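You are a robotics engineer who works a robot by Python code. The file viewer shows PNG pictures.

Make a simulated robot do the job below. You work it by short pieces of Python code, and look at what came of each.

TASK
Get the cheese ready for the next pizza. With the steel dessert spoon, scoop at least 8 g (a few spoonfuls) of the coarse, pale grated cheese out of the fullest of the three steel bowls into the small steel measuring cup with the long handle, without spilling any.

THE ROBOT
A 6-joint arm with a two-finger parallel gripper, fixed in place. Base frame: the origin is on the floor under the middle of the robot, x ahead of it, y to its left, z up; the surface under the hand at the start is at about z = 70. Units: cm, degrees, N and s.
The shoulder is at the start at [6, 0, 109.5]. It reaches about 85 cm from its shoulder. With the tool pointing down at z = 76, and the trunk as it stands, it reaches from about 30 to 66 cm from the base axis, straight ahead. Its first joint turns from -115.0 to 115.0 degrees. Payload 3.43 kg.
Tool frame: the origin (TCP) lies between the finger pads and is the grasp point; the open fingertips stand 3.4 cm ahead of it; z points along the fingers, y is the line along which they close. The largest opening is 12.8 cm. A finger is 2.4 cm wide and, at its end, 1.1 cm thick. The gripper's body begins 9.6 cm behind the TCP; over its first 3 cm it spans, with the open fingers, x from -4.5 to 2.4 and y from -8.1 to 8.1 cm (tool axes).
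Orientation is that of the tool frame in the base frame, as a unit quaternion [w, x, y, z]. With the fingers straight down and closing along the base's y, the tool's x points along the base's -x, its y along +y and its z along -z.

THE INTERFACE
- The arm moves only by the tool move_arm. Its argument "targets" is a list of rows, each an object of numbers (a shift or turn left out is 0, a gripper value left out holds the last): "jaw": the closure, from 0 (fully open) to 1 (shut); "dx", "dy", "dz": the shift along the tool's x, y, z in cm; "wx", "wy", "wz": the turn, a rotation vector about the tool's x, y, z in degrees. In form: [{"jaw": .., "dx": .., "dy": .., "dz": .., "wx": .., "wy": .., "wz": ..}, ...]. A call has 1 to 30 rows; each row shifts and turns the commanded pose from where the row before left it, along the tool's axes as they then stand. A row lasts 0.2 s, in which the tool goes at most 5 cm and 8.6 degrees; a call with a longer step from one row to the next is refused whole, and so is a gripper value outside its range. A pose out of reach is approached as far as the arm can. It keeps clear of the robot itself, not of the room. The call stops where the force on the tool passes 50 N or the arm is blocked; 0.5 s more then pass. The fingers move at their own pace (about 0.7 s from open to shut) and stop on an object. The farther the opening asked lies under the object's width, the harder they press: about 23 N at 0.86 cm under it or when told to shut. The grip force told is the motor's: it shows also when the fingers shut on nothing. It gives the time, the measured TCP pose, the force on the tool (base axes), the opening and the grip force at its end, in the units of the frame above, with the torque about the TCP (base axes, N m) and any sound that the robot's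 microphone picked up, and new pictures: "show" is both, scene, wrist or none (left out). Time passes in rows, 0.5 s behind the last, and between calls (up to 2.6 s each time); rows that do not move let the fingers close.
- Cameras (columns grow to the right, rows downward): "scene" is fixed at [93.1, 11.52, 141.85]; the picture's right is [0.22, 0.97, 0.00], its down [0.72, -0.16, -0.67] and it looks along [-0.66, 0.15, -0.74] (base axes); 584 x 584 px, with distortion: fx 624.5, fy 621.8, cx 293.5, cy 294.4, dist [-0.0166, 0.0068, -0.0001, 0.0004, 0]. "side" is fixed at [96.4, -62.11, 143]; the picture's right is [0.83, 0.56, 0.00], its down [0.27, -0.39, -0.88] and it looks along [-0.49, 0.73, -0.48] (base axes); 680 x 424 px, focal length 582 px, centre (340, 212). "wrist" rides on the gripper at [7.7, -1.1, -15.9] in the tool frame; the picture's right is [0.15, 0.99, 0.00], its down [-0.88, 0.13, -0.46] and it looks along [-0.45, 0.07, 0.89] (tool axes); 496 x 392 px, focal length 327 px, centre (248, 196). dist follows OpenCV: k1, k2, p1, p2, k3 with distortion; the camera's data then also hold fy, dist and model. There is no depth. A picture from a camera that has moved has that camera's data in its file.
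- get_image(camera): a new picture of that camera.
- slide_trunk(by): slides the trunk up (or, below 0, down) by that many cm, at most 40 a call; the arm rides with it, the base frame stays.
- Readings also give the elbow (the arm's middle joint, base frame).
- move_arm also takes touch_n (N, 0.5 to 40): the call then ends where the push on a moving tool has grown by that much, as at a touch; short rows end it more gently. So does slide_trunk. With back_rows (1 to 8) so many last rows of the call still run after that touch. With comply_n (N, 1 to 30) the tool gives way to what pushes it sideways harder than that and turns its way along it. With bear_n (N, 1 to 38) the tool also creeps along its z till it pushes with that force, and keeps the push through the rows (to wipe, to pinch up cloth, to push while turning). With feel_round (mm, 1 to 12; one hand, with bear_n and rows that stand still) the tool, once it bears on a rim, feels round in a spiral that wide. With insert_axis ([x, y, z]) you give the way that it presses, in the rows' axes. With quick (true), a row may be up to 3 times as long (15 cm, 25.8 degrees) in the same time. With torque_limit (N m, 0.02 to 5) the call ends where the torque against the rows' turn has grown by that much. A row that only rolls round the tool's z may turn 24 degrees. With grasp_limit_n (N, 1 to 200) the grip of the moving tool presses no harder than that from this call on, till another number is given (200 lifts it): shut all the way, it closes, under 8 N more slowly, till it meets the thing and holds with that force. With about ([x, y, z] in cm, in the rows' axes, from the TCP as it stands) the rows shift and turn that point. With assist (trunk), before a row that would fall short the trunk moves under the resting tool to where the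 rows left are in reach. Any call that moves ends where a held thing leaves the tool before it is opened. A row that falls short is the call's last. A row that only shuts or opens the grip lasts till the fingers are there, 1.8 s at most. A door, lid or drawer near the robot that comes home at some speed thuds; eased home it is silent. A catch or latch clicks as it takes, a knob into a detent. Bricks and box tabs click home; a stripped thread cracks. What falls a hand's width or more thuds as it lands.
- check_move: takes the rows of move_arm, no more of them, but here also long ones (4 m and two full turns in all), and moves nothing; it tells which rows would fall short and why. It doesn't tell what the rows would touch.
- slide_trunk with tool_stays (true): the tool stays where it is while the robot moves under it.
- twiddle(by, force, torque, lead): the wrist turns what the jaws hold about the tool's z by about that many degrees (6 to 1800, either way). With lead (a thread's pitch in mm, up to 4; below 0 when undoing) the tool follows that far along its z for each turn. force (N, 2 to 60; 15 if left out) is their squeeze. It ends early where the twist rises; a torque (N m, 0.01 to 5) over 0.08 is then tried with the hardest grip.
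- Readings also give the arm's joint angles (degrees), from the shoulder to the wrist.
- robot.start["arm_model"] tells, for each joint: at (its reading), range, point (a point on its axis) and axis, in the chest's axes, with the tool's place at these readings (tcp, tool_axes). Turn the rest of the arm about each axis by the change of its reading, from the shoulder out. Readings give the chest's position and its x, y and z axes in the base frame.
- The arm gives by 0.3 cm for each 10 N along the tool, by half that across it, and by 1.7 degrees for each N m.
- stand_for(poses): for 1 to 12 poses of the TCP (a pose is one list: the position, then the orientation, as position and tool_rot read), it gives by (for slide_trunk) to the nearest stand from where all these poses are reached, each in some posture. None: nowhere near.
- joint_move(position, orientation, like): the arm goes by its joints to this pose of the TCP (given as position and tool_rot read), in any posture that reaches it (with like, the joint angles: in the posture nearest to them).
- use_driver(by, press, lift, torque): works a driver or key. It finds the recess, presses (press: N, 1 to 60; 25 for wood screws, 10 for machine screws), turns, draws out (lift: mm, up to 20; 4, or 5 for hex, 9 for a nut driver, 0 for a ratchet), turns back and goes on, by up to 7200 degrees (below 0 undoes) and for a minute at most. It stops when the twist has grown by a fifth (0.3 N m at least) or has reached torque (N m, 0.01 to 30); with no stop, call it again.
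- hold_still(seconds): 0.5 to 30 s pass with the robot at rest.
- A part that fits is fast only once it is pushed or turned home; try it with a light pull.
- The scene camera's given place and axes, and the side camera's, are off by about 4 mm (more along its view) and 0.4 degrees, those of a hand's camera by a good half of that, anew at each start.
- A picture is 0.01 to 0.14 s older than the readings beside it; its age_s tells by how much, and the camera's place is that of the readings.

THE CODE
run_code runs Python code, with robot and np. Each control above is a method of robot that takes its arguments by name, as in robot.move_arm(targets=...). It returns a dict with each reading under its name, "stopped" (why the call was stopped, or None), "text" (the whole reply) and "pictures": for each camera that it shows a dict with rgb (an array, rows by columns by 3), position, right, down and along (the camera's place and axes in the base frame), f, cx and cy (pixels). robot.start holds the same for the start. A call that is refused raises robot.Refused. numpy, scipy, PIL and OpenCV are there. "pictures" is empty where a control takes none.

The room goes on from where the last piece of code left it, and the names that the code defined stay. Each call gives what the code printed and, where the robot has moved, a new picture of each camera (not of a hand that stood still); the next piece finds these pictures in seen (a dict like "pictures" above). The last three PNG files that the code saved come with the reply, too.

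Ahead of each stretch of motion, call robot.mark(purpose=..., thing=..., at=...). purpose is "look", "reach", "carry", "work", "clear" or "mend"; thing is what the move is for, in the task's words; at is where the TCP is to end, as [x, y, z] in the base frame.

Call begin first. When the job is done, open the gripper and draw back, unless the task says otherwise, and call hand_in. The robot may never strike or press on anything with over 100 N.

Request:
begin()

```text
The code runs in /workdir/runs/start0.
t: 0.0
position: [16.13, 33.18, 99.18]
tool_rot: [0.0, 0.0, 1.0, 0.0]
wrist_force: [-0.4, 0.0, 0.6]
moment: [-0.01, 0.0, 0.03]
opening: 12.81
gripper_force: 0.0
joint angles: [-73.0, 7.9, 0.0, 116.0, 0.0, 56.0, 73.0]
elbow: [8.07, 7.03, 138.21]
trunk travel left (down, up): [-77.5, 21.5]
chest position: [0.18, 0.0, 109.49]
chest axes: [[1.0, 0.0, 0.0], [0.0, 1.0, 0.0], [0.0, 0.0, 1.0]]
at 0 s; pictures: scene, wrist, side
```

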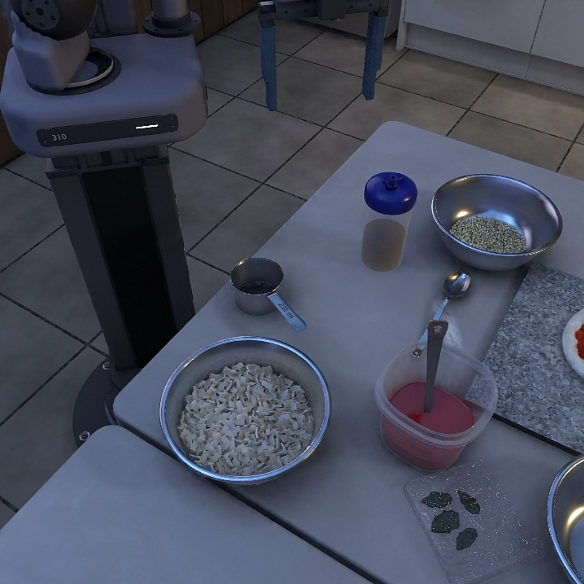

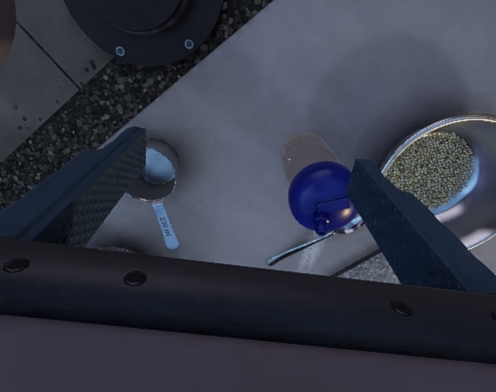

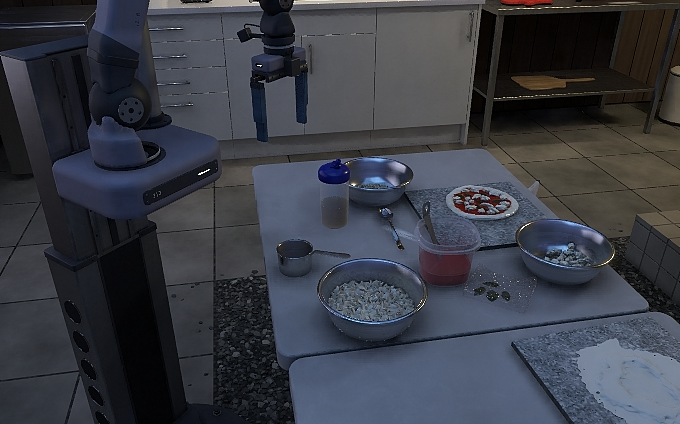

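```python
import cv2, json
from PIL import Image
S=robot.start
print(S.keys())
for k,v in S.items():
    if k not in('pictures','text'): print(k,v)
for n,p in S['pictures'].items():
    print(n,{k:v for k,v in p.items() if k!='rgb'},p['rgb'].shape)
def crop(p,box,s,name,gain=1.0):
    im=p['rgb'] if isinstance(p,dict) else p
    x0,y0,x1,y1=box
    c=im[y0:y1,x0:x1].astype(float)
    c=255*np.clip(c*gain/255,0,1)**0.8
    c=cv2.resize(c.astype(np.uint8),None,fx=s,fy=s,interpolation=cv2.INTER_CUBIC)
    Image.fromarray(c).save(name)
P=S['pictures']
crop(P['scene'],(340,230,520,410),6,'a.png',1.3)
crop(P['side'],(260,140,500,350),5,'b.png',1.3)
crop(P['wrist'],(0,0,496,392),2,'c.png',1.3)
```

```text
dict_keys(['stopped', 'text', 't', 'position', 'tool_rot', 'wrist_force', 'moment', 'opening', 'gripper_force', 'joint angles', 'elbow', 'trunk travel left (down, up)', 'chest position', 'chest axes', 'pictures', 'arm_model'])
stopped None
t 0.0
position [16.13, 33.18, 99.18]
tool_rot [0.0, 0.0, 1.0, 0.0]
wrist_force [-0.4, 0.0, 0.6]
moment [-0.01, 0.0, 0.03]
opening 12.81
gripper_force 0.0
joint angles [-73.0, 7.9, 0.0, 116.0, 0.0, 56.0, 73.0]
elbow [8.07, 7.03, 138.21]
trunk travel left (down, up) [-77.5, 21.5]
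chest position [0.18, 0.0, 109.49]
chest axes [[1.0, 0.0, 0.0], [0.0, 1.0, 0.0], [0.0, 0.0, 1.0]]
arm_model {'at': [-73.0, 7.95, 0.0, 116.04, -0.02, 56.01, 73.02], 'range': [[-112.0, 112.0], [-18.0, 155.0], [0.0, 0.0], [2.0, 147.0], [-164.0, 164.0], [-115.0, 115.0], [-172.0, 172.0]], 'point': [[6.0, 0.0, -10.0], [6.0, 0.0, 0.0], [6.36, 1.18, 8.82], [8.21, 7.24, 28.93], [11.14, 16.8, 26.41], [16.13, 33.14, 14.89], [16.13, 33.14, 7.89]], 'axis': [[0.0, 0.0, -1.0], [-0.9563, 0.2923, 0.0], [0.0, 0.0, 0.0], [-0.9563, 0.2923, 0.0], [0.2424, 0.7929, -0.559], [-0.9564, 0.2921, -0.0003], [0.0003, 0.0, -1.0]], 'slides': [False, False, False, False, False, False, False], 'tcp': [16.14, 33.14, -10.21], 'tool_axes': [[-1.0, 0.0002, -0.0003], [0.0002, 1.0, 0.0], [0.0003, 0.0, -1.0]]}
scene {'position': array([ 93.1 ,  11.52, 141.85]), 'right': array([0.2227, 0.9749, 0.    ]), 'down': array([ 0.7215, -0.1648, -0.6725]), 'along': array([-0.6556,  0.1497, -0.7401]), 'f': 624.5, 'cx': 293.5, 'cy': 294.4, 'fy': 621.8, 'dist': array([-0.0166,  0.0068, -0.0001,  0.0004,  0.    ]), 'model': 'radial', 'age_s': 0.026} (584, 584, 3)
wrist {'position': array([  8.46,  31.94, 115.36]), 'right': array([-1.451e-01,  9.894e-01,  5.000e-04]), 'down': array([0.8805, 0.1289, 0.4561]), 'along': array([ 0.4512,  0.0667, -0.8899]), 'f': 327.3, 'cx': 248.0, 'cy': 196.0, 'age_s': 0.053} (392, 496, 3)
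side {'position': array([ 96.4 , -62.11, 143.  ]), 'right': array([0.8261, 0.5635, 0.    ]), 'down': array([ 0.2693, -0.3949, -0.8784]), 'along': array([-0.4949,  0.7257, -0.478 ]), 'f': 582.5, 'cx': 340.0, 'cy': 212.0, 'age_s': 0.052} (424, 680, 3)
at 0 s; pictures: a.png, b.png, c.png
```

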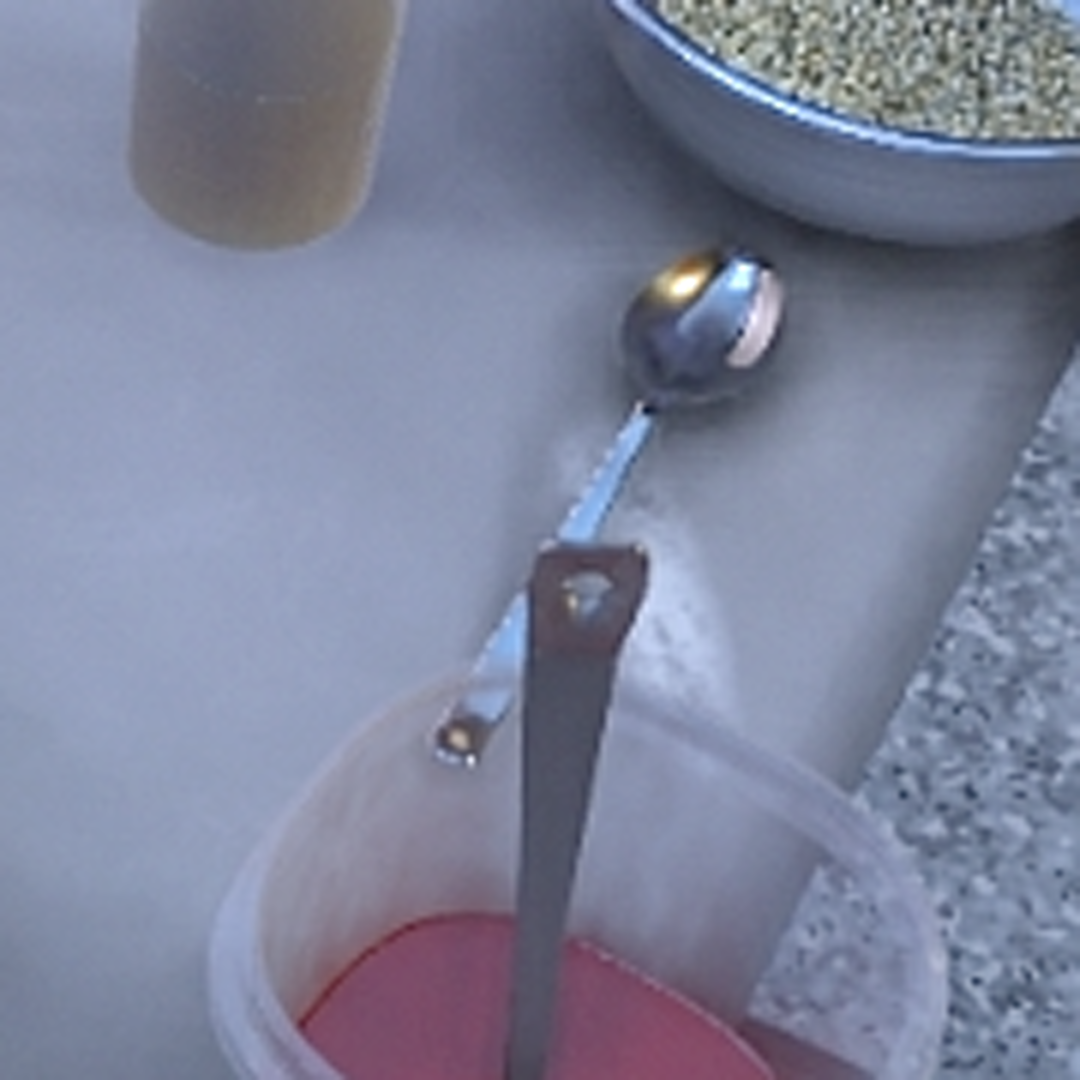

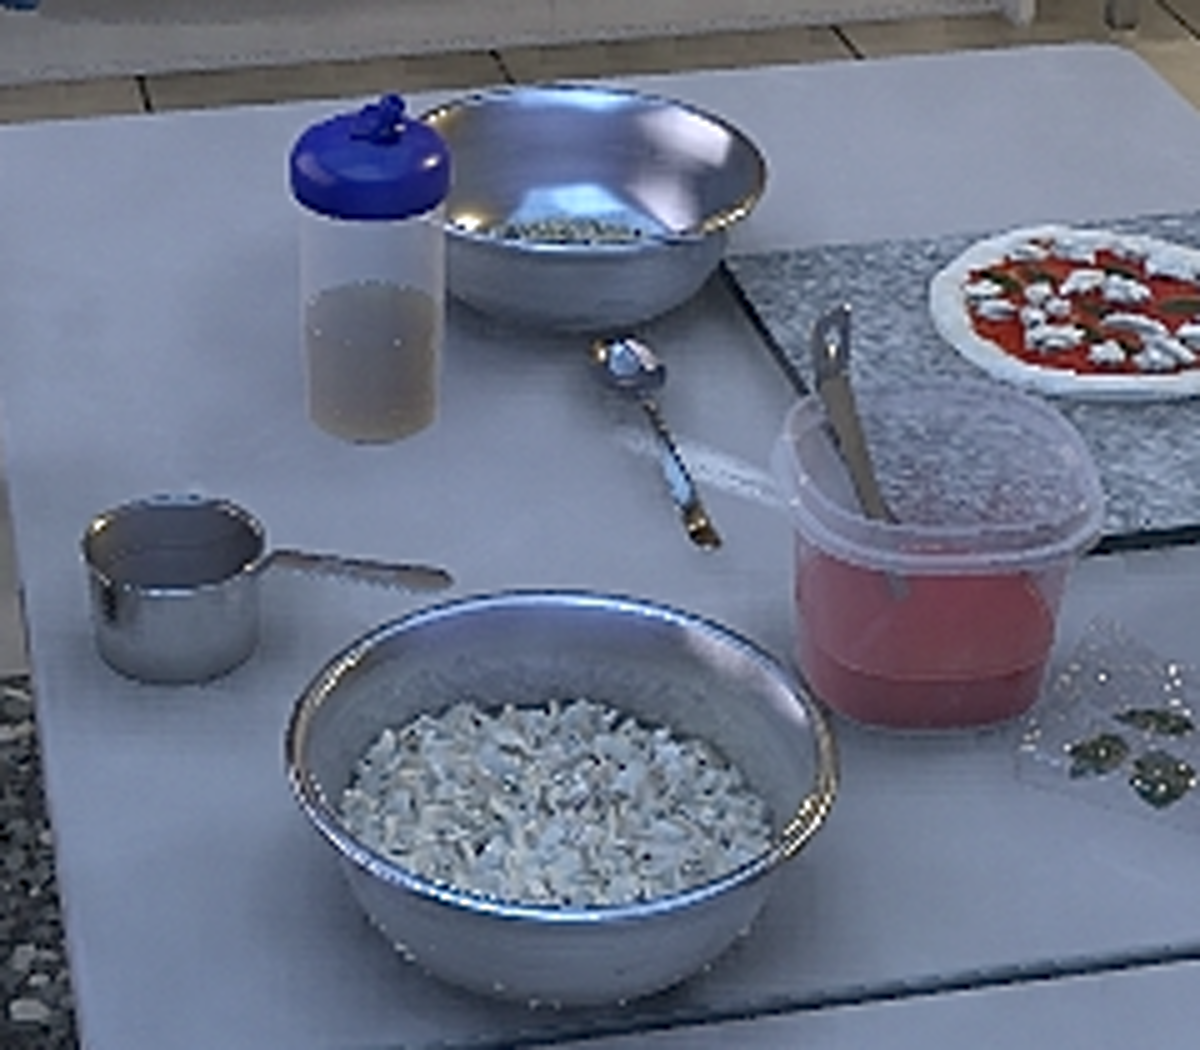

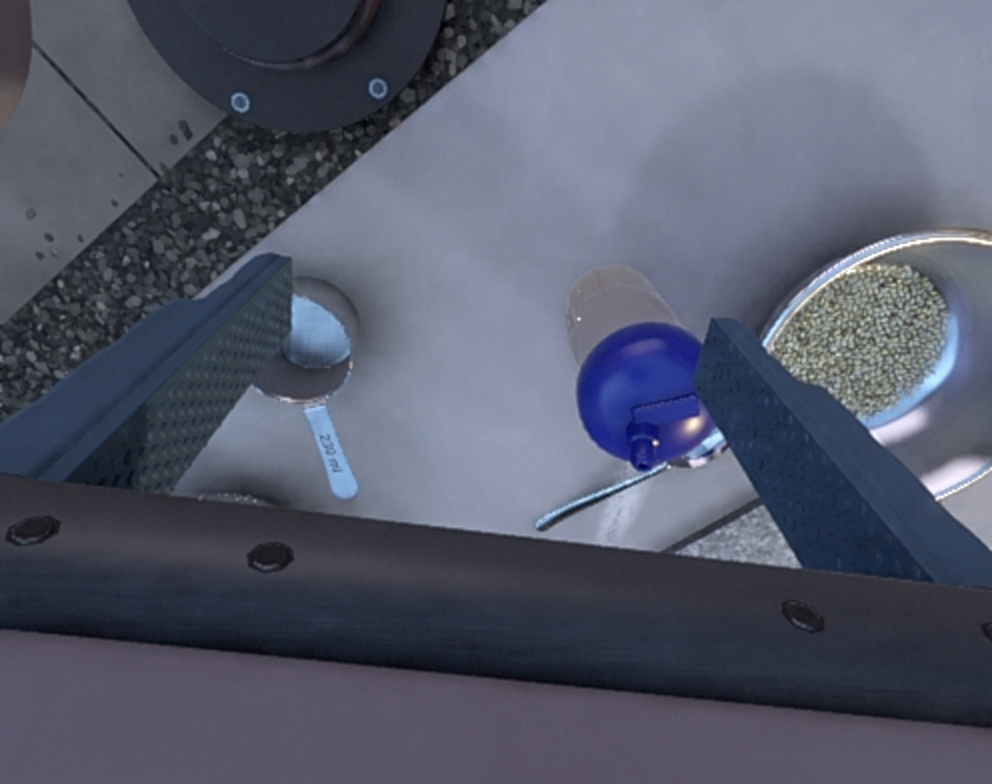

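```python
from scipy.spatial.transform import Rotation as Rot
from scipy.optimize import least_squares
def grab(cam,n=6):
    ps=[]
    for i in range(n):
        r=robot.get_image(camera=cam)
        ps.append(r['pictures'][cam])
    p=dict(ps[-1]); p['rgb']=np.mean([q['rgb'].astype(float) for q in ps],0).round().astype(np.uint8)
    return p
def ray(p,u,v):
    x=(u-p['cx'])/p['f']; y=(v-p['cy'])/p.get('fy',p['f'])
    if 'dist' in p:
        q=cv2.undistortPoints(np.array([[[x,y]]],float),np.eye(3),np.array(p['dist']))[0,0]; x,y=q
    d=p['along']+x*p['right']+y*p['down']
    return np.array(p['position'],float),d/np.linalg.norm(d)
def proj(p,X):
    X=np.atleast_2d(X)-p['position']
    z=X@p['along']; x=X@p['right']/z; y=X@p['down']/z
    if 'dist' in p:
        k1,k2,p1,p2,k3=p['dist']; r2=x*x+y*y; g=1+k1*r2+k2*r2*r2
        x,y=x*g+2*p1*x*y+p2*(r2+2*x*x), y*g+p1*(r2+2*y*y)+2*p2*x*y
    return np.c_[p['cx']+p['f']*x,p['cy']+p.get('fy',p['f'])*y]
def onz(p,u,v,z):
    o,d=ray(p,u,v); return o+d*(z-o[2])/d[2]
def tri(*obs):
    A=np.zeros((3,3));b=np.zeros(3);rs=[]
    for p,u,v in obs:
        o,d=ray(p,u,v); M=np.eye(3)-np.outer(d,d); A+=M;b+=M@o; rs.append((o,M))
    X=np.linalg.solve(A,b)
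    return X.round(2),[round(float(np.linalg.norm(M@(X-o))),2) for o,M in rs]
sc0=grab('scene');sd0=grab('side');wr0=grab('wrist')
def gcrop(p,box,s,name,gain=1.3,step=10,pts=None):
    x0,y0,x1,y1=box
    c=p['rgb'][y0:y1,x0:x1].astype(float)
    c=(255*np.clip(c*gain/255,0,1)**0.8).astype(np.uint8)
    c=cv2.resize(c,None,fx=s,fy=s,interpolation=cv2.INTER_CUBIC)
    c=np.ascontiguousarray(c)
    for x in range((x0//step+1)*step,x1,step):
        X=int((x-x0+.5)*s); cv2.line(c,(X,0),(X,8),(255,255,0),1); cv2.putText(c,str(x),(X-12,20),0,0.35,(255,255,0),1)
    for y in range((y0//step+1)*step,y1,step):
        Y=int((y-y0+.5)*s); cv2.line(c,(0,Y),(8,Y),(255,255,0),1); cv2.putText(c,str(y),(10,Y+4),0,0.35,(255,255,0),1)
    if pts is not None:
        for q in proj(p,np.array(pts)):
            cv2.circle(c,(int((q[0]-x0+.5)*s),int((q[1]-y0+.5)*s)),2,(255,0,0),-1)
    Image.fromarray(c).save(name)
gcrop(sc0,(390,255,500,375),9,'a.png')
gcrop(sd0,(360,195,430,265),14,'b.png')
gcrop(wr0,(250,200,380,290),8,'c.png')
```

```text
at 0 s; pictures: a.png, b.png, c.png
```

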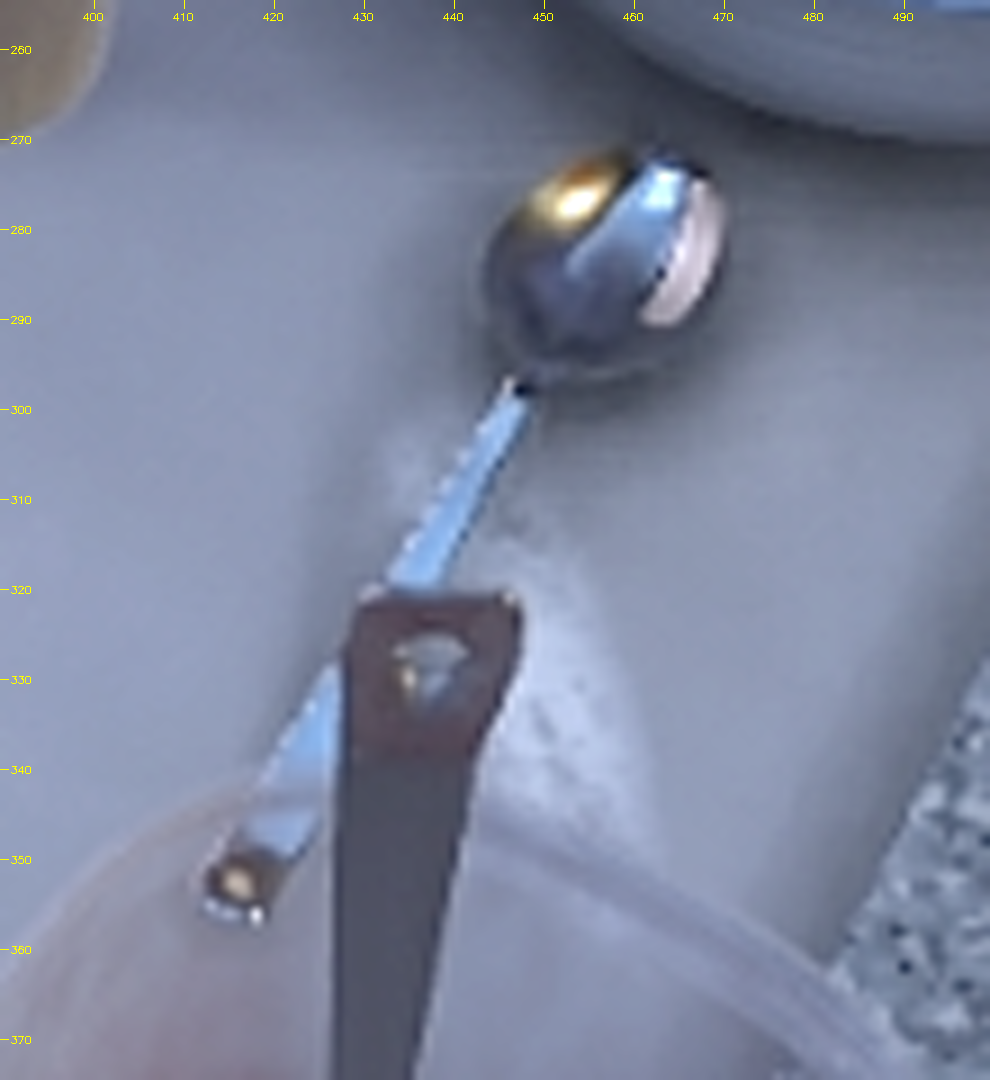

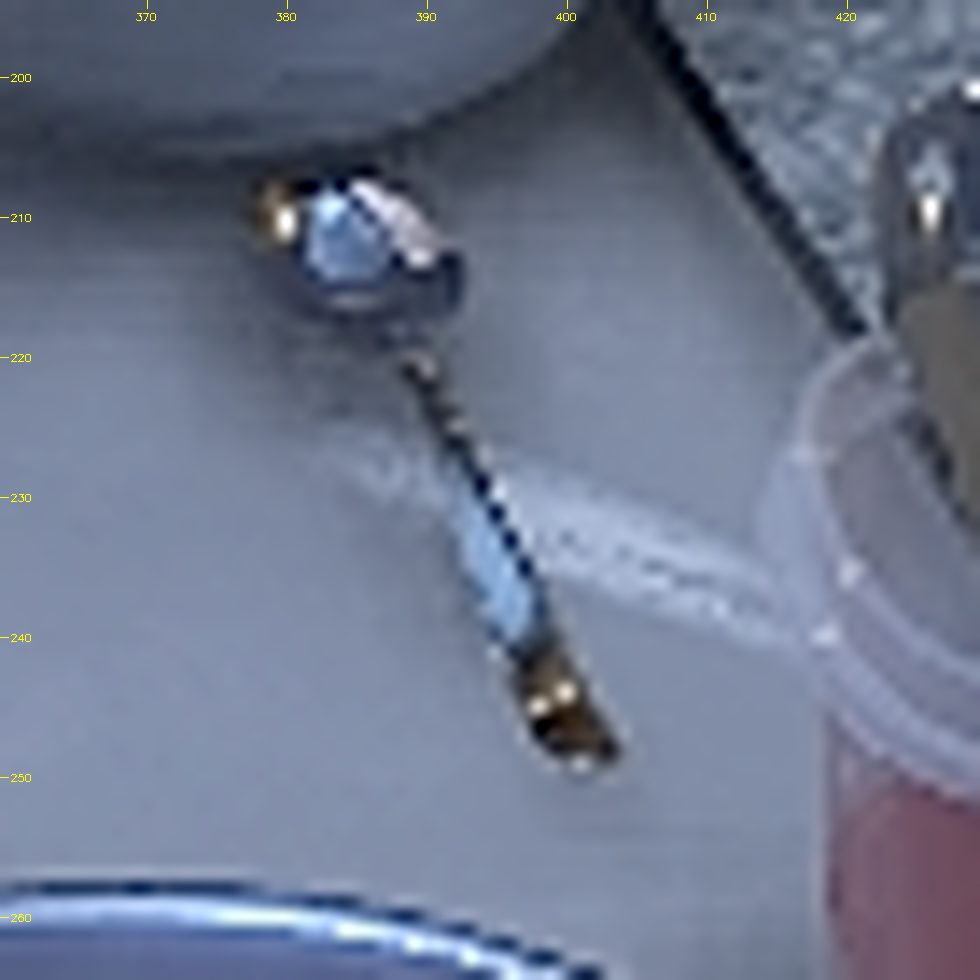

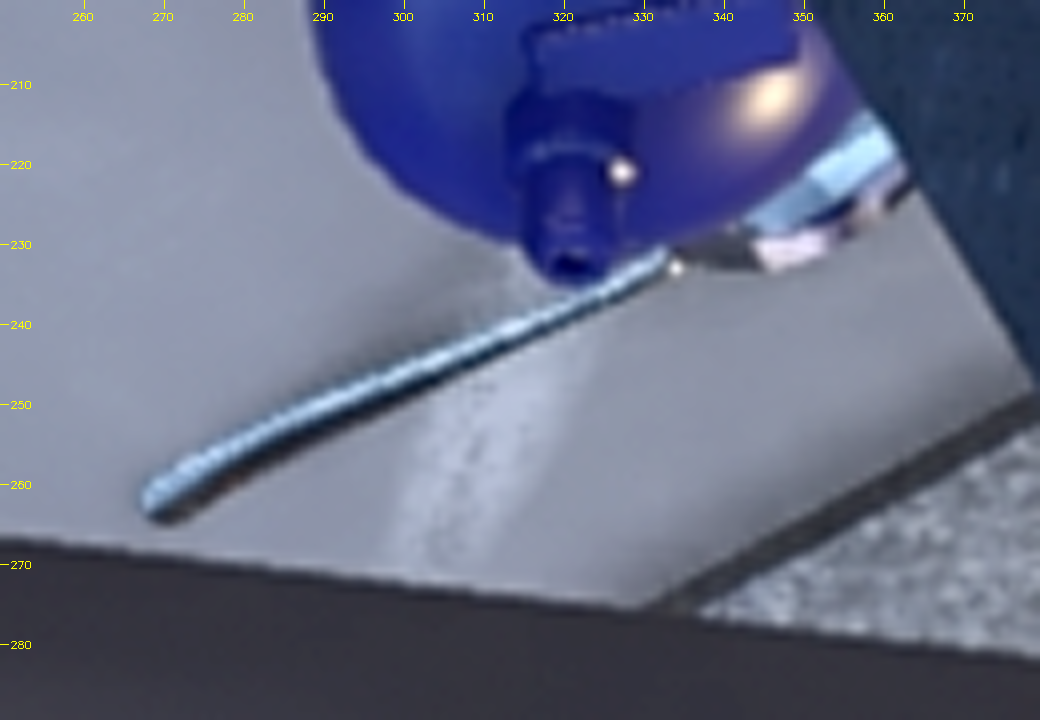

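```python
print('end',tri((sc0,415,356.5),(sd0,401.3,249),(wr0,268.3,263.3)))
print('end2',tri((sc0,415,356.5),(sd0,401.3,249)))
print('neck',tri((sc0,447.8,297.5),(sd0,389,220),(wr0,333.5,231.5)))
print('tip',tri((sc0,464.5,271.5),(sd0,382,206.7)))
print('ladle',tri((sc0,438,321),(sd0,426.5,201.5)))
print('nozzle',tri((sc0,393,182),(sd0,338.5,160),(wr0,321,232)))
gcrop(sc0,(145,240,345,500),4,'a.png',step=20)
gcrop(sd0,(265,225,440,350),6,'b.png')
gcrop(wr0,(100,120,200,260),7,'c.png')
```

```text
end (array([44.05, 40.66, 70.11]), [0.9, 0.85, 0.15])
end2 (array([44.56, 40.09, 70.79]), [0.83, 0.83])
neck (array([35.34, 49.46, 71.1 ]), [0.92, 0.68, 0.35])
tip (array([31.63, 52.92, 72.29]), [0.8, 0.8])
ladle (array([50.42, 38.6 , 85.64]), [0.63, 0.63])
nozzle (array([25.6 , 41.7 , 87.53]), [1.05, 0.94, 0.23])
at 0 s; pictures: a.png, b.png, c.png
```

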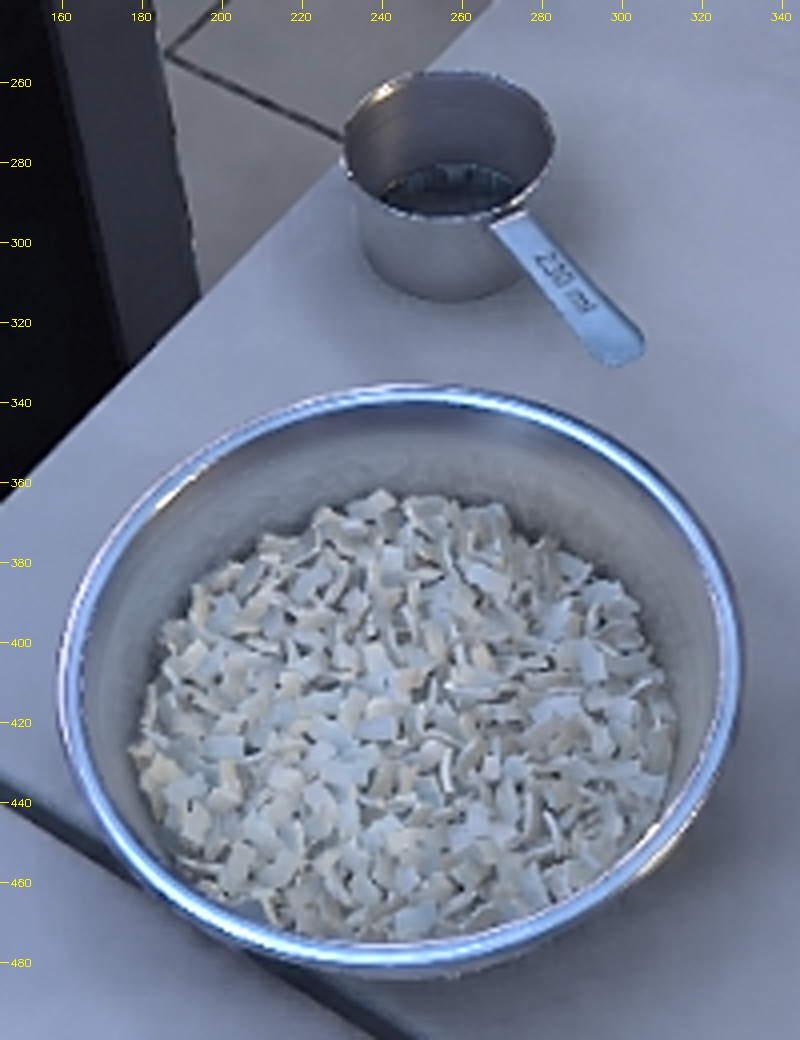

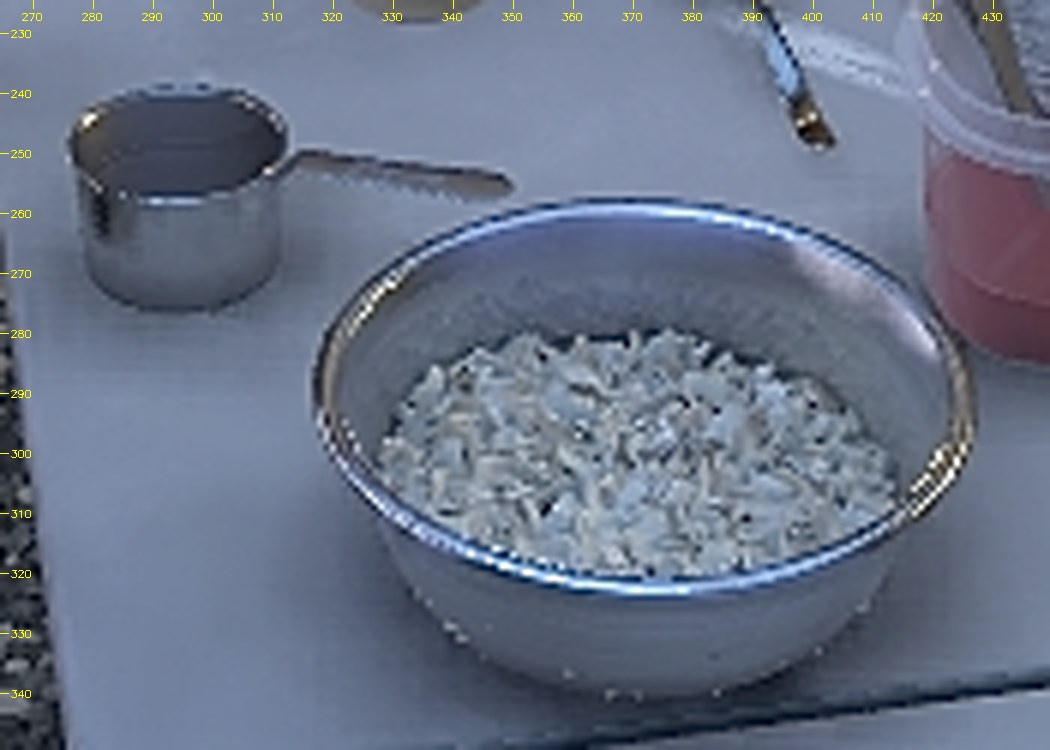

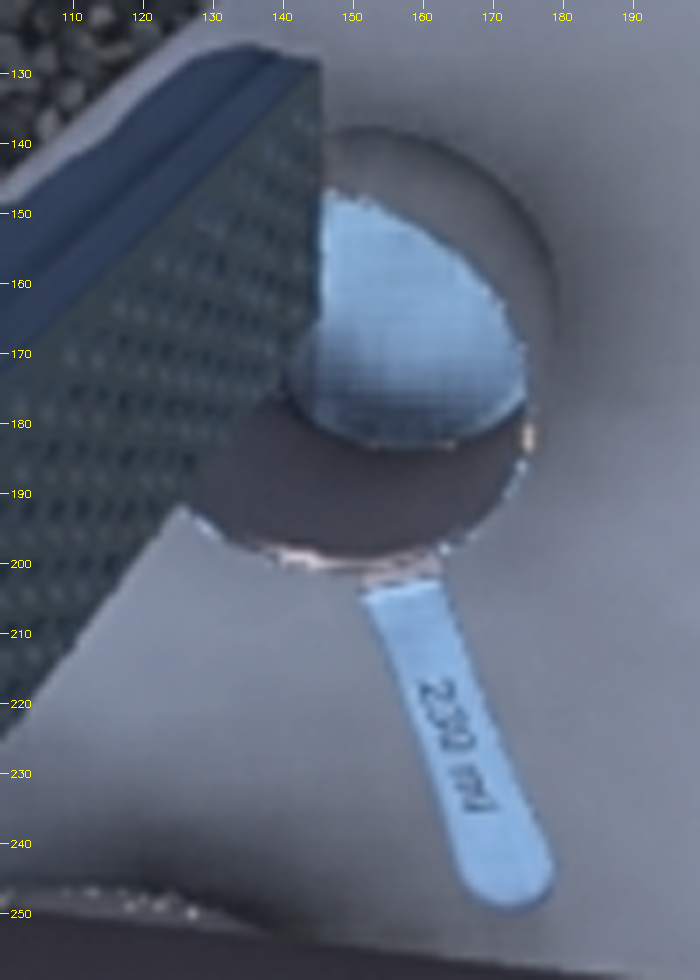

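```python
T0=np.array(S['position'])
fp=[T0+[sx*1.2,sy*y,-3.4] for sx in(-1,1) for sy in(-1,1) for y in (6.4,7.5)]
gcrop(sd0,(235,60,330,160),10,'a.png',pts=fp)
gcrop(wr0,(100,100,420,220),3,'b.png',pts=fp,step=20)
gcrop(sc0,(350,160,430,280),8,'c.png')
```

```text
at 0 s; pictures: a.png, b.png, c.png
```

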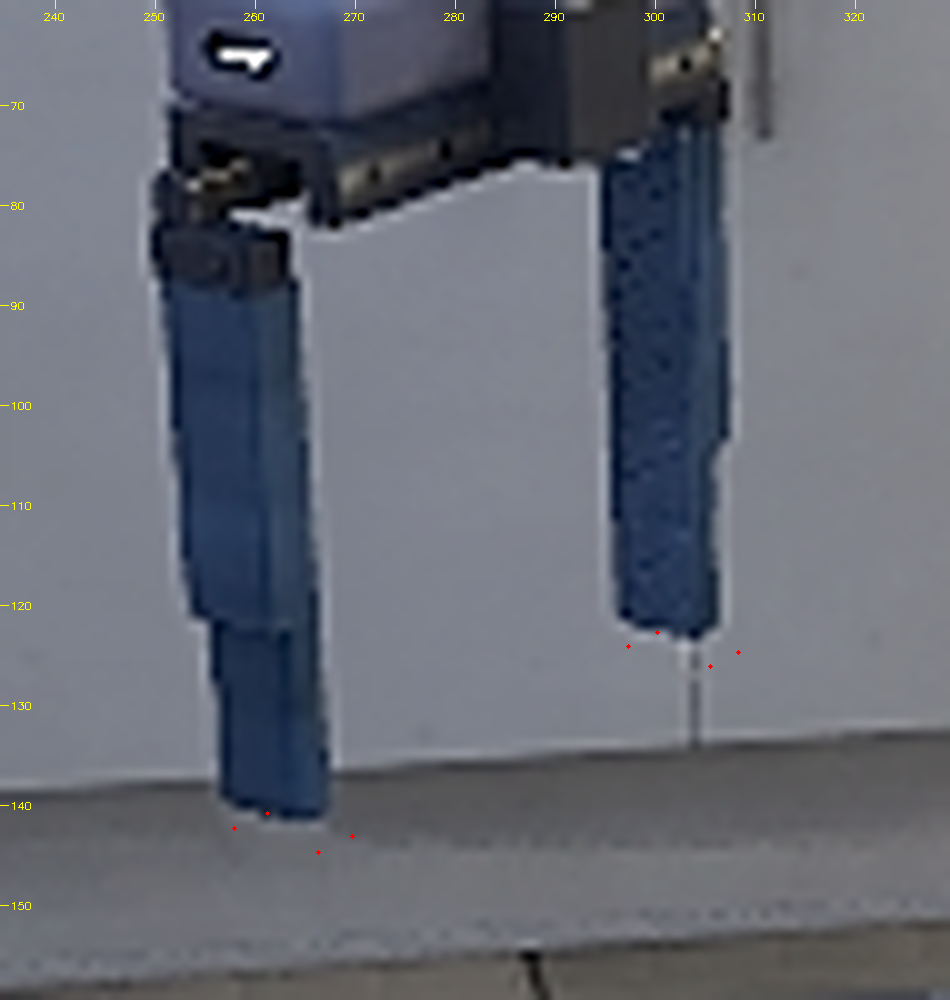

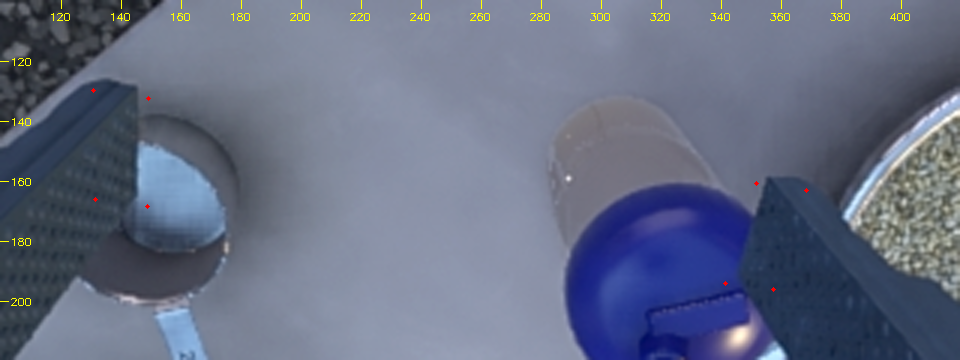

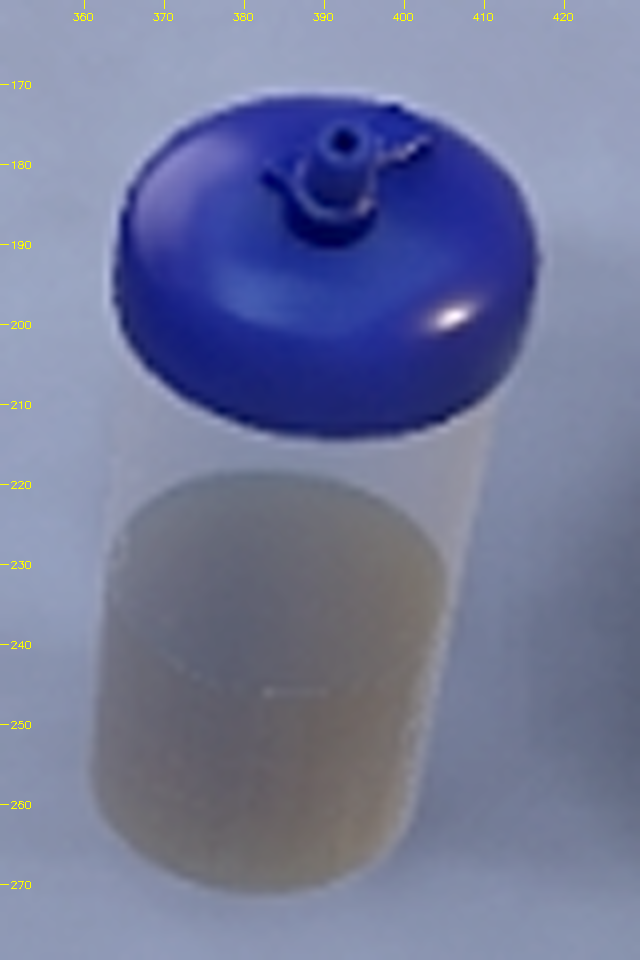

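```python
def q2R(q): return Rot.from_quat([q[1],q[2],q[3],q[0]]).as_matrix()
def R2q(R):
    q=Rot.from_matrix(R).as_quat(); return [q[3],q[0],q[1],q[2]]
def corr(p,c):
    # c: shift in camera axes (cm), rotation in camera axes (deg)
    M=np.array([p['right'],p['down'],p['along']]).T
    M2=M@Rot.from_rotvec(np.radians(c[3:6])).as_matrix()
    q=dict(p); q['position']=np.array(p['position'])+M@c[:3]; q['right'],q['down'],q['along']=M2.T
    return q
def cp(box,s,pts): return [(box[0]+x/s-.5,box[1]+y/s-.5) for x,y in pts]
cams={'sc':('scene',sc0),'sd':('side',sd0),'w0':('wrist',wr0)}
PT={'end':[('sc',415,356.5),('sd',401.3,249),('w0',268.3,263.3)],
 'neck':[('sc',447.8,297.5),('sd',389,220),('w0',333.5,231.5)],
 'tip':[('sc',464.5,271.5),('sd',382,206.7)],
 'ladle':[('sc',438,320.5),('sd',426.5,201.5)],
 'noz':[('sc',392.5,177),('sd',338.3,159.3),('w0',321,232.5)],
 'cuph':[('sc',302.5,329.5),('sd',349.8,255.8),('w0',173.5,249.3)],
 'cuph0':[('sc',271.5,294),('sd',314,250.5),('w0',157,203.3)],
}
CI={'bowl':{'sc':cp((145,240),4,[(58,690),(420,384),(745,665),(390,969),(150,505),(140,888),(660,465),(650,858),(270,412),(560,408),(260,950),(520,942)]),
            'sd':cp((265,225),6,[(312,390),(640,198),(977,405),(650,598),(400,258),(880,270),(400,523),(900,520),(520,210),(760,212),(520,580),(780,582)])},
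    'cup':{'sc':cp((145,240),4,[(342,150),(450,69),(557,140),(440,220),(375,92),(530,94),(370,198),(535,192)]),
           'sd':cp((265,225),6,[(68,148),(182,84),(291,146),(178,206),(100,102),(258,100),(100,192),(255,190)]),
           'w0':cp((100,120),7,[(532,435),(340,570),(200,530),(470,535),(335,192),(490,292)])}}
KN=[('w0',T0+[-1.2,-6.4,-3.4],145.5,128.5,1.5),('w0',T0+[-1.2,6.4,-3.4],355.5,158.5,1.5),
    ('w0',T0+[1.2,-6.4,-3.4],145.5,165,2),('w0',T0+[1.2,6.4,-3.4],346,192,2),
    ('sd',T0+[0,-6.95,-3.4],262,140.3,1),('sd',T0+[0,6.95,-3.4],301.5,122,1)]
def BA():
    names=list(PT); cn=list(CI)
    x0=[np.zeros(18)]
    for n in names: x0.append(tri(*[(cams[c][1],u,v) for c,u,v in PT[n]])[0])
    for n in cn:
        pts=np.array([onz(cams['sc'][1],u,v,77) for u,v in CI[n]['sc']]); c=pts.mean(0)
        x0.append(np.r_[c,np.linalg.norm(pts-c,axis=1).mean()])
    x0=np.concatenate(x0)
    def unpack(x):
        C={'scene':x[0:6],'side':x[6:12],'wrist':x[12:18]}
        return C,{k:corr(p,C[t]) for k,(t,p) in cams.items()},{n:x[18+3*i:21+3*i] for i,n in enumerate(names)},{n:x[18+3*len(names)+4*i:][:4] for i,n in enumerate(cn)}
    def res(x):
        C,cc,X,O=unpack(x); r=[]
        r+=list(C['scene']/[.35,.35,.6,.35,.35,.35])+list(C['side']/[.35,.35,.6,.35,.35,.35])+list(C['wrist']/[.2,.2,.35,.2,.2,.2])
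        for n in names:
            for c,u,v in PT[n]: r+=list((proj(cc[c],X[n])[0]-[u,v])/0.8)
        for n in cn:
            for c,l in CI[n].items():
                for u,v in l:
                    q=onz(cc[c],u,v,O[n][2]); r.append((np.linalg.norm(q[:2]-O[n][:2])-O[n][3])/0.2)
        for c,Xk,u,v,s in KN: r+=list((proj(cc[c],Xk)[0]-[u,v])/s)
        return np.array(r)
    s=least_squares(res,x0,loss='soft_l1')
    C,cc,X,O=unpack(s.x)
    print('cost',s.cost,len(s.fun))
    for d in (C,X,O):
        for k,v in d.items(): print(k,v.round(2))
    return C,cc,X,O
np.set_printoptions(suppress=True,linewidth=160)
C,cc,X,O=BA()
```

```text
cost 14.120891970753037 114
scene [ 0.07 -0.17  0.06  0.37  0.12 -0.03]
side [ 0.05 -0.02 -0.06 -0.29  0.1   0.18]
wrist [-0.01  0.08  0.64 -0.05 -0.03 -0.04]
end [44.06 40.79 69.93]
neck [35.35 49.49 71.06]
tip [30.83 53.95 71.35]
ladle [49.87 39.33 84.96]
noz [25.44 41.67 87.92]
cuph [39.61 25.26 74.93]
cuph0 [32.08 22.57 74.93]
bowl [51.01 15.36 77.25 10.4 ]
cup [27.95 21.   74.98  4.05]
at 0 s; pictures: none, as the robot has not moved
```

```python
sc=cc['sc']; sd=cc['sd']
def RB(az,pitch=0,roll=0):
    a=np.radians(az); x=np.array([np.cos(a),np.sin(a),0]); z=np.array([0,0,-1.]); y=np.cross(z,x)
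    return np.c_[x,y,z]@Rot.from_euler('y',-pitch,degrees=True).as_matrix()@Rot.from_euler('x',roll,degrees=True).as_matrix()
def rows_from(p,R,poses,jaws=None):
    rows=[]
    for i,(p2,R2) in enumerate(poses):
        d=R.T@(np.array(p2)-p); w=np.degrees(Rot.from_matrix(R.T@R2).as_rotvec())
        r=dict(dx=d[0],dy=d[1],dz=d[2],wx=w[0],wy=w[1],wz=w[2]); r={k:float(v) for k,v in r.items()}
        if jaws is not None and jaws[i] is not None: r['jaw']=float(jaws[i])
        rows.append(r); p=np.array(p2,float);R=R2
    return rows
AM=S['arm_model']
def fk(q,chest=np.array(S['chest position'])*[0,0,1],allp=False):
    R=np.eye(3);t=np.zeros(3);pts=[]
    for i in range(7):
        pt=np.array(AM['point'][i]); pts.append(R@pt+t+chest)
        ax=np.array(AM['axis'][i])
        if not ax.any(): continue
        Ri=Rot.from_rotvec(ax/np.linalg.norm(ax)*np.radians(q[i]-AM['at'][i])).as_matrix()
        t=t+R@(pt-Ri@pt); R=R@Ri
    out=(R@np.array(AM['tcp'])+t+chest, R@np.array(AM['tool_axes']).T)
    return out+(pts,) if allp else out
def ik(p,R,q0,dz=0):
    idx=[0,1,3,4,5,6]; ch=np.array([0,0,109.49+dz])
    def f(x):
        q=np.zeros(7);q[idx]=x; p2,R2=fk(q,ch)
        return np.r_[p2-p,30*Rot.from_matrix(R.T@R2).as_rotvec()]
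    s=least_squares(f,np.array(q0)[idx]); q=np.zeros(7);q[idx]=s.x
    return q,np.linalg.norm(s.fun)
pc=np.array(S['position']);Rc=q2R(S['tool_rot'])
SB=np.array([12.0,0,2.4]) # spoon bowl centre in tool frame (guess)
def sp(b,az,pitch,roll=0):
    R=RB(az,pitch,roll); return np.array(b)-R@SB,R
for az in (100,120,135):
    poses=[([41.6,43.3,73.5],RB(135)),([41.6,43.3,90],RB(135)),sp([51,15,84],az,20),sp([52,13,74],az,42),sp([50,18,74],az,25),sp([50,17,80],az,0),sp([28,21,78],az,0),sp([28,21,76],az,35),sp([28,21,75.5],az,65)]
    q=np.array(S['joint angles'])
    for p,R in poses:
        q,e=ik(np.array(p),R,q); print(az,np.round(p,1),q.round(0),round(e,2),'cam',(p+R@[7.7,-1.1,-15.9]).round(1))
    print(robot.check_move(targets=rows_from(pc,Rc,poses))['text'])
# tub, bottle, cheese level
for z in (79,80,81):
    print(z,[onz(sc,u,v,z)[:2].round(1) for u,v in [(375,392),(420,342),(497,392),(445,447)]],[onz(sd,u,v,z)[:2].round(1) for u,v in [(414.5,231),(450,217),(481,238),(450,254)]])
gcrop(sc0,(170,355,320,485),7,'a.png',gain=1.1)
gcrop(sd0,(320,270,425,330),10,'b.png',gain=1.1)
```

```text
100 [41.6 43.3 73.5] [-51.  75.   0.  51.  -0.  54.  96.] 0.0 cam [35.4 48.  89.4]
100 [41.6 43.3 90. ] [-51.  56.   0.  56.   0.  68.  96.] 0.0 cam [ 35.4  48.  105.9]
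100 [52.8  4.7 90.4] [-16.  39.   0.  90. -24.  56. 111.] 0.0 cam [ 49.5  17.  102.7]
100 [53.3  5.8 83.8] [-27.  57.   0.  81. -45.  65. 135.] 0.0 cam [49.3 21.7 90.5]
100 [51.7  8.3 81.2] [-23.  52.   0.  88. -32.  51. 126.] 0.0 cam [48.3 21.6 92.4]
100 [52.1  5.2 82.4] [-6. 45.  0. 93. -0. 42. 86.] 0.0 cam [49.7 12.6 98.3]
100 [30.1  9.2 80.4] [-21.  26.   0. 142.  -0.  11. 101.] 0.0 cam [27.7 16.6 96.3]
100 [29.5 12.7 84.8] [-52.  34.   0. 124. -33.  52. 159.] 0.0 cam [25.7 27.7 93.5]
100 [28.5 18.1 87.4] [-65.  57.   0.  94. -31.  90. 164.] 0.0 cam [24.4 35.4 87.1]
every row is in reach
120 [41.6 43.3 73.5] [-51.  75.   0.  51.  -0.  54.  96.] 0.0 cam [35.4 48.  89.4]
120 [41.6 43.3 90. ] [-51.  56.   0.  56.   0.  68.  96.] 0.0 cam [ 35.4  48.  105.9]
120 [56.2  5.9 90.4] [-16.  40.   0.  88. -26.  50.  93.] 0.0 cam [ 48.9  16.4 102.7]
120 [55.7  6.7 83.8] [-27.  52.   0.  91. -58.  52. 131.] 0.0 cam [46.5 20.3 90.5]
120 [54.9  9.5 81.2] [-23.  52.   0.  89. -38.  43. 112.] 0.0 cam [47.1 20.8 92.4]
120 [56.   6.6 82.4] [-8. 52.  0. 80. -0. 48. 68.] 0.0 cam [51.2 12.7 98.3]
120 [34.  10.6 80.4] [-21.  30.   0. 133.  -0.  17.  81.] 0.0 cam [29.2 16.7 96.3]
120 [32.2 13.7 84.8] [-54.  32.   0. 128. -47.  46. 155.] 0.0 cam [23.6 26.5 93.5]
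120 [29.4 18.5 87.4] [-72.  52.   0. 106. -43.  80. 164.] 0.0 cam [19.7 33.2 87.1]
every row is in reach
135 [41.6 43.3 73.5] [-51.  75.   0.  51.  -0.  54.  96.] 0.0 cam [35.4 48.  89.4]
135 [41.6 43.3 90. ] [-51.  56.   0.  56.   0.  68.  96.] 0.0 cam [ 35.4  48.  105.9]
135 [58.4  7.6 90.4] [-16.  41.   0.  86. -25.  45.  78.] 0.0 cam [ 48.7  15.8 102.7]
135 [57.2  7.8 83.8] [-27.  49.   0.  98. -71.  42. 131.] 0.0 cam [44.8 18.6 90.5]
135 [57.  11.  81.2] [-23.  51.   0.  89. -41.  37. 101.] 0.0 cam [46.5 19.9 92.4]
135 [58.5  8.5 82.4] [-9. 57.  0. 70. -0. 53. 54.] 0.0 cam [52.3 13.2 98.3]
135 [36.5 12.5 80.4] [-22.  33.   0. 127.  -0.  21.  67.] 0.0 cam [30.3 17.2 96.3]
135 [34.  15.  84.8] [-55.  31.   0. 131. -59.  41. 153.] 0.0 cam [22.3 25.2 93.5]
135 [30.  19.  87.4] [-77.  49.   0. 116. -53.  74. 167.] 0.0 cam [16.8 30.7 87.1]
every row is in reach
79 [array([54.2, 30.6]), array([48.2, 38.6]), array([57.5, 44.9]), array([63., 36.])] [array([49.2, 36. ]), array([52.9, 45.9]), array([62.1, 41.3]), array([59.3, 31.9])]
80 [array([54.9, 30.3]), array([49. , 38.2]), array([58.1, 44.4]), array([63.5, 35.6])] [array([49.9, 34.5]), array([53.6, 44.2]), array([62.7, 39.7]), array([59.9, 30.5])]
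81 [array([55.5, 30. ]), array([49.7, 37.8]), array([58.6, 43.8]), array([64. , 35.2])] [array([50.6, 33. ]), array([54.3, 42.6]), array([63.2, 38. ]), array([60.5, 29. ])]
at 0 s; pictures: scene, wrist, side, a.png, b.png
```

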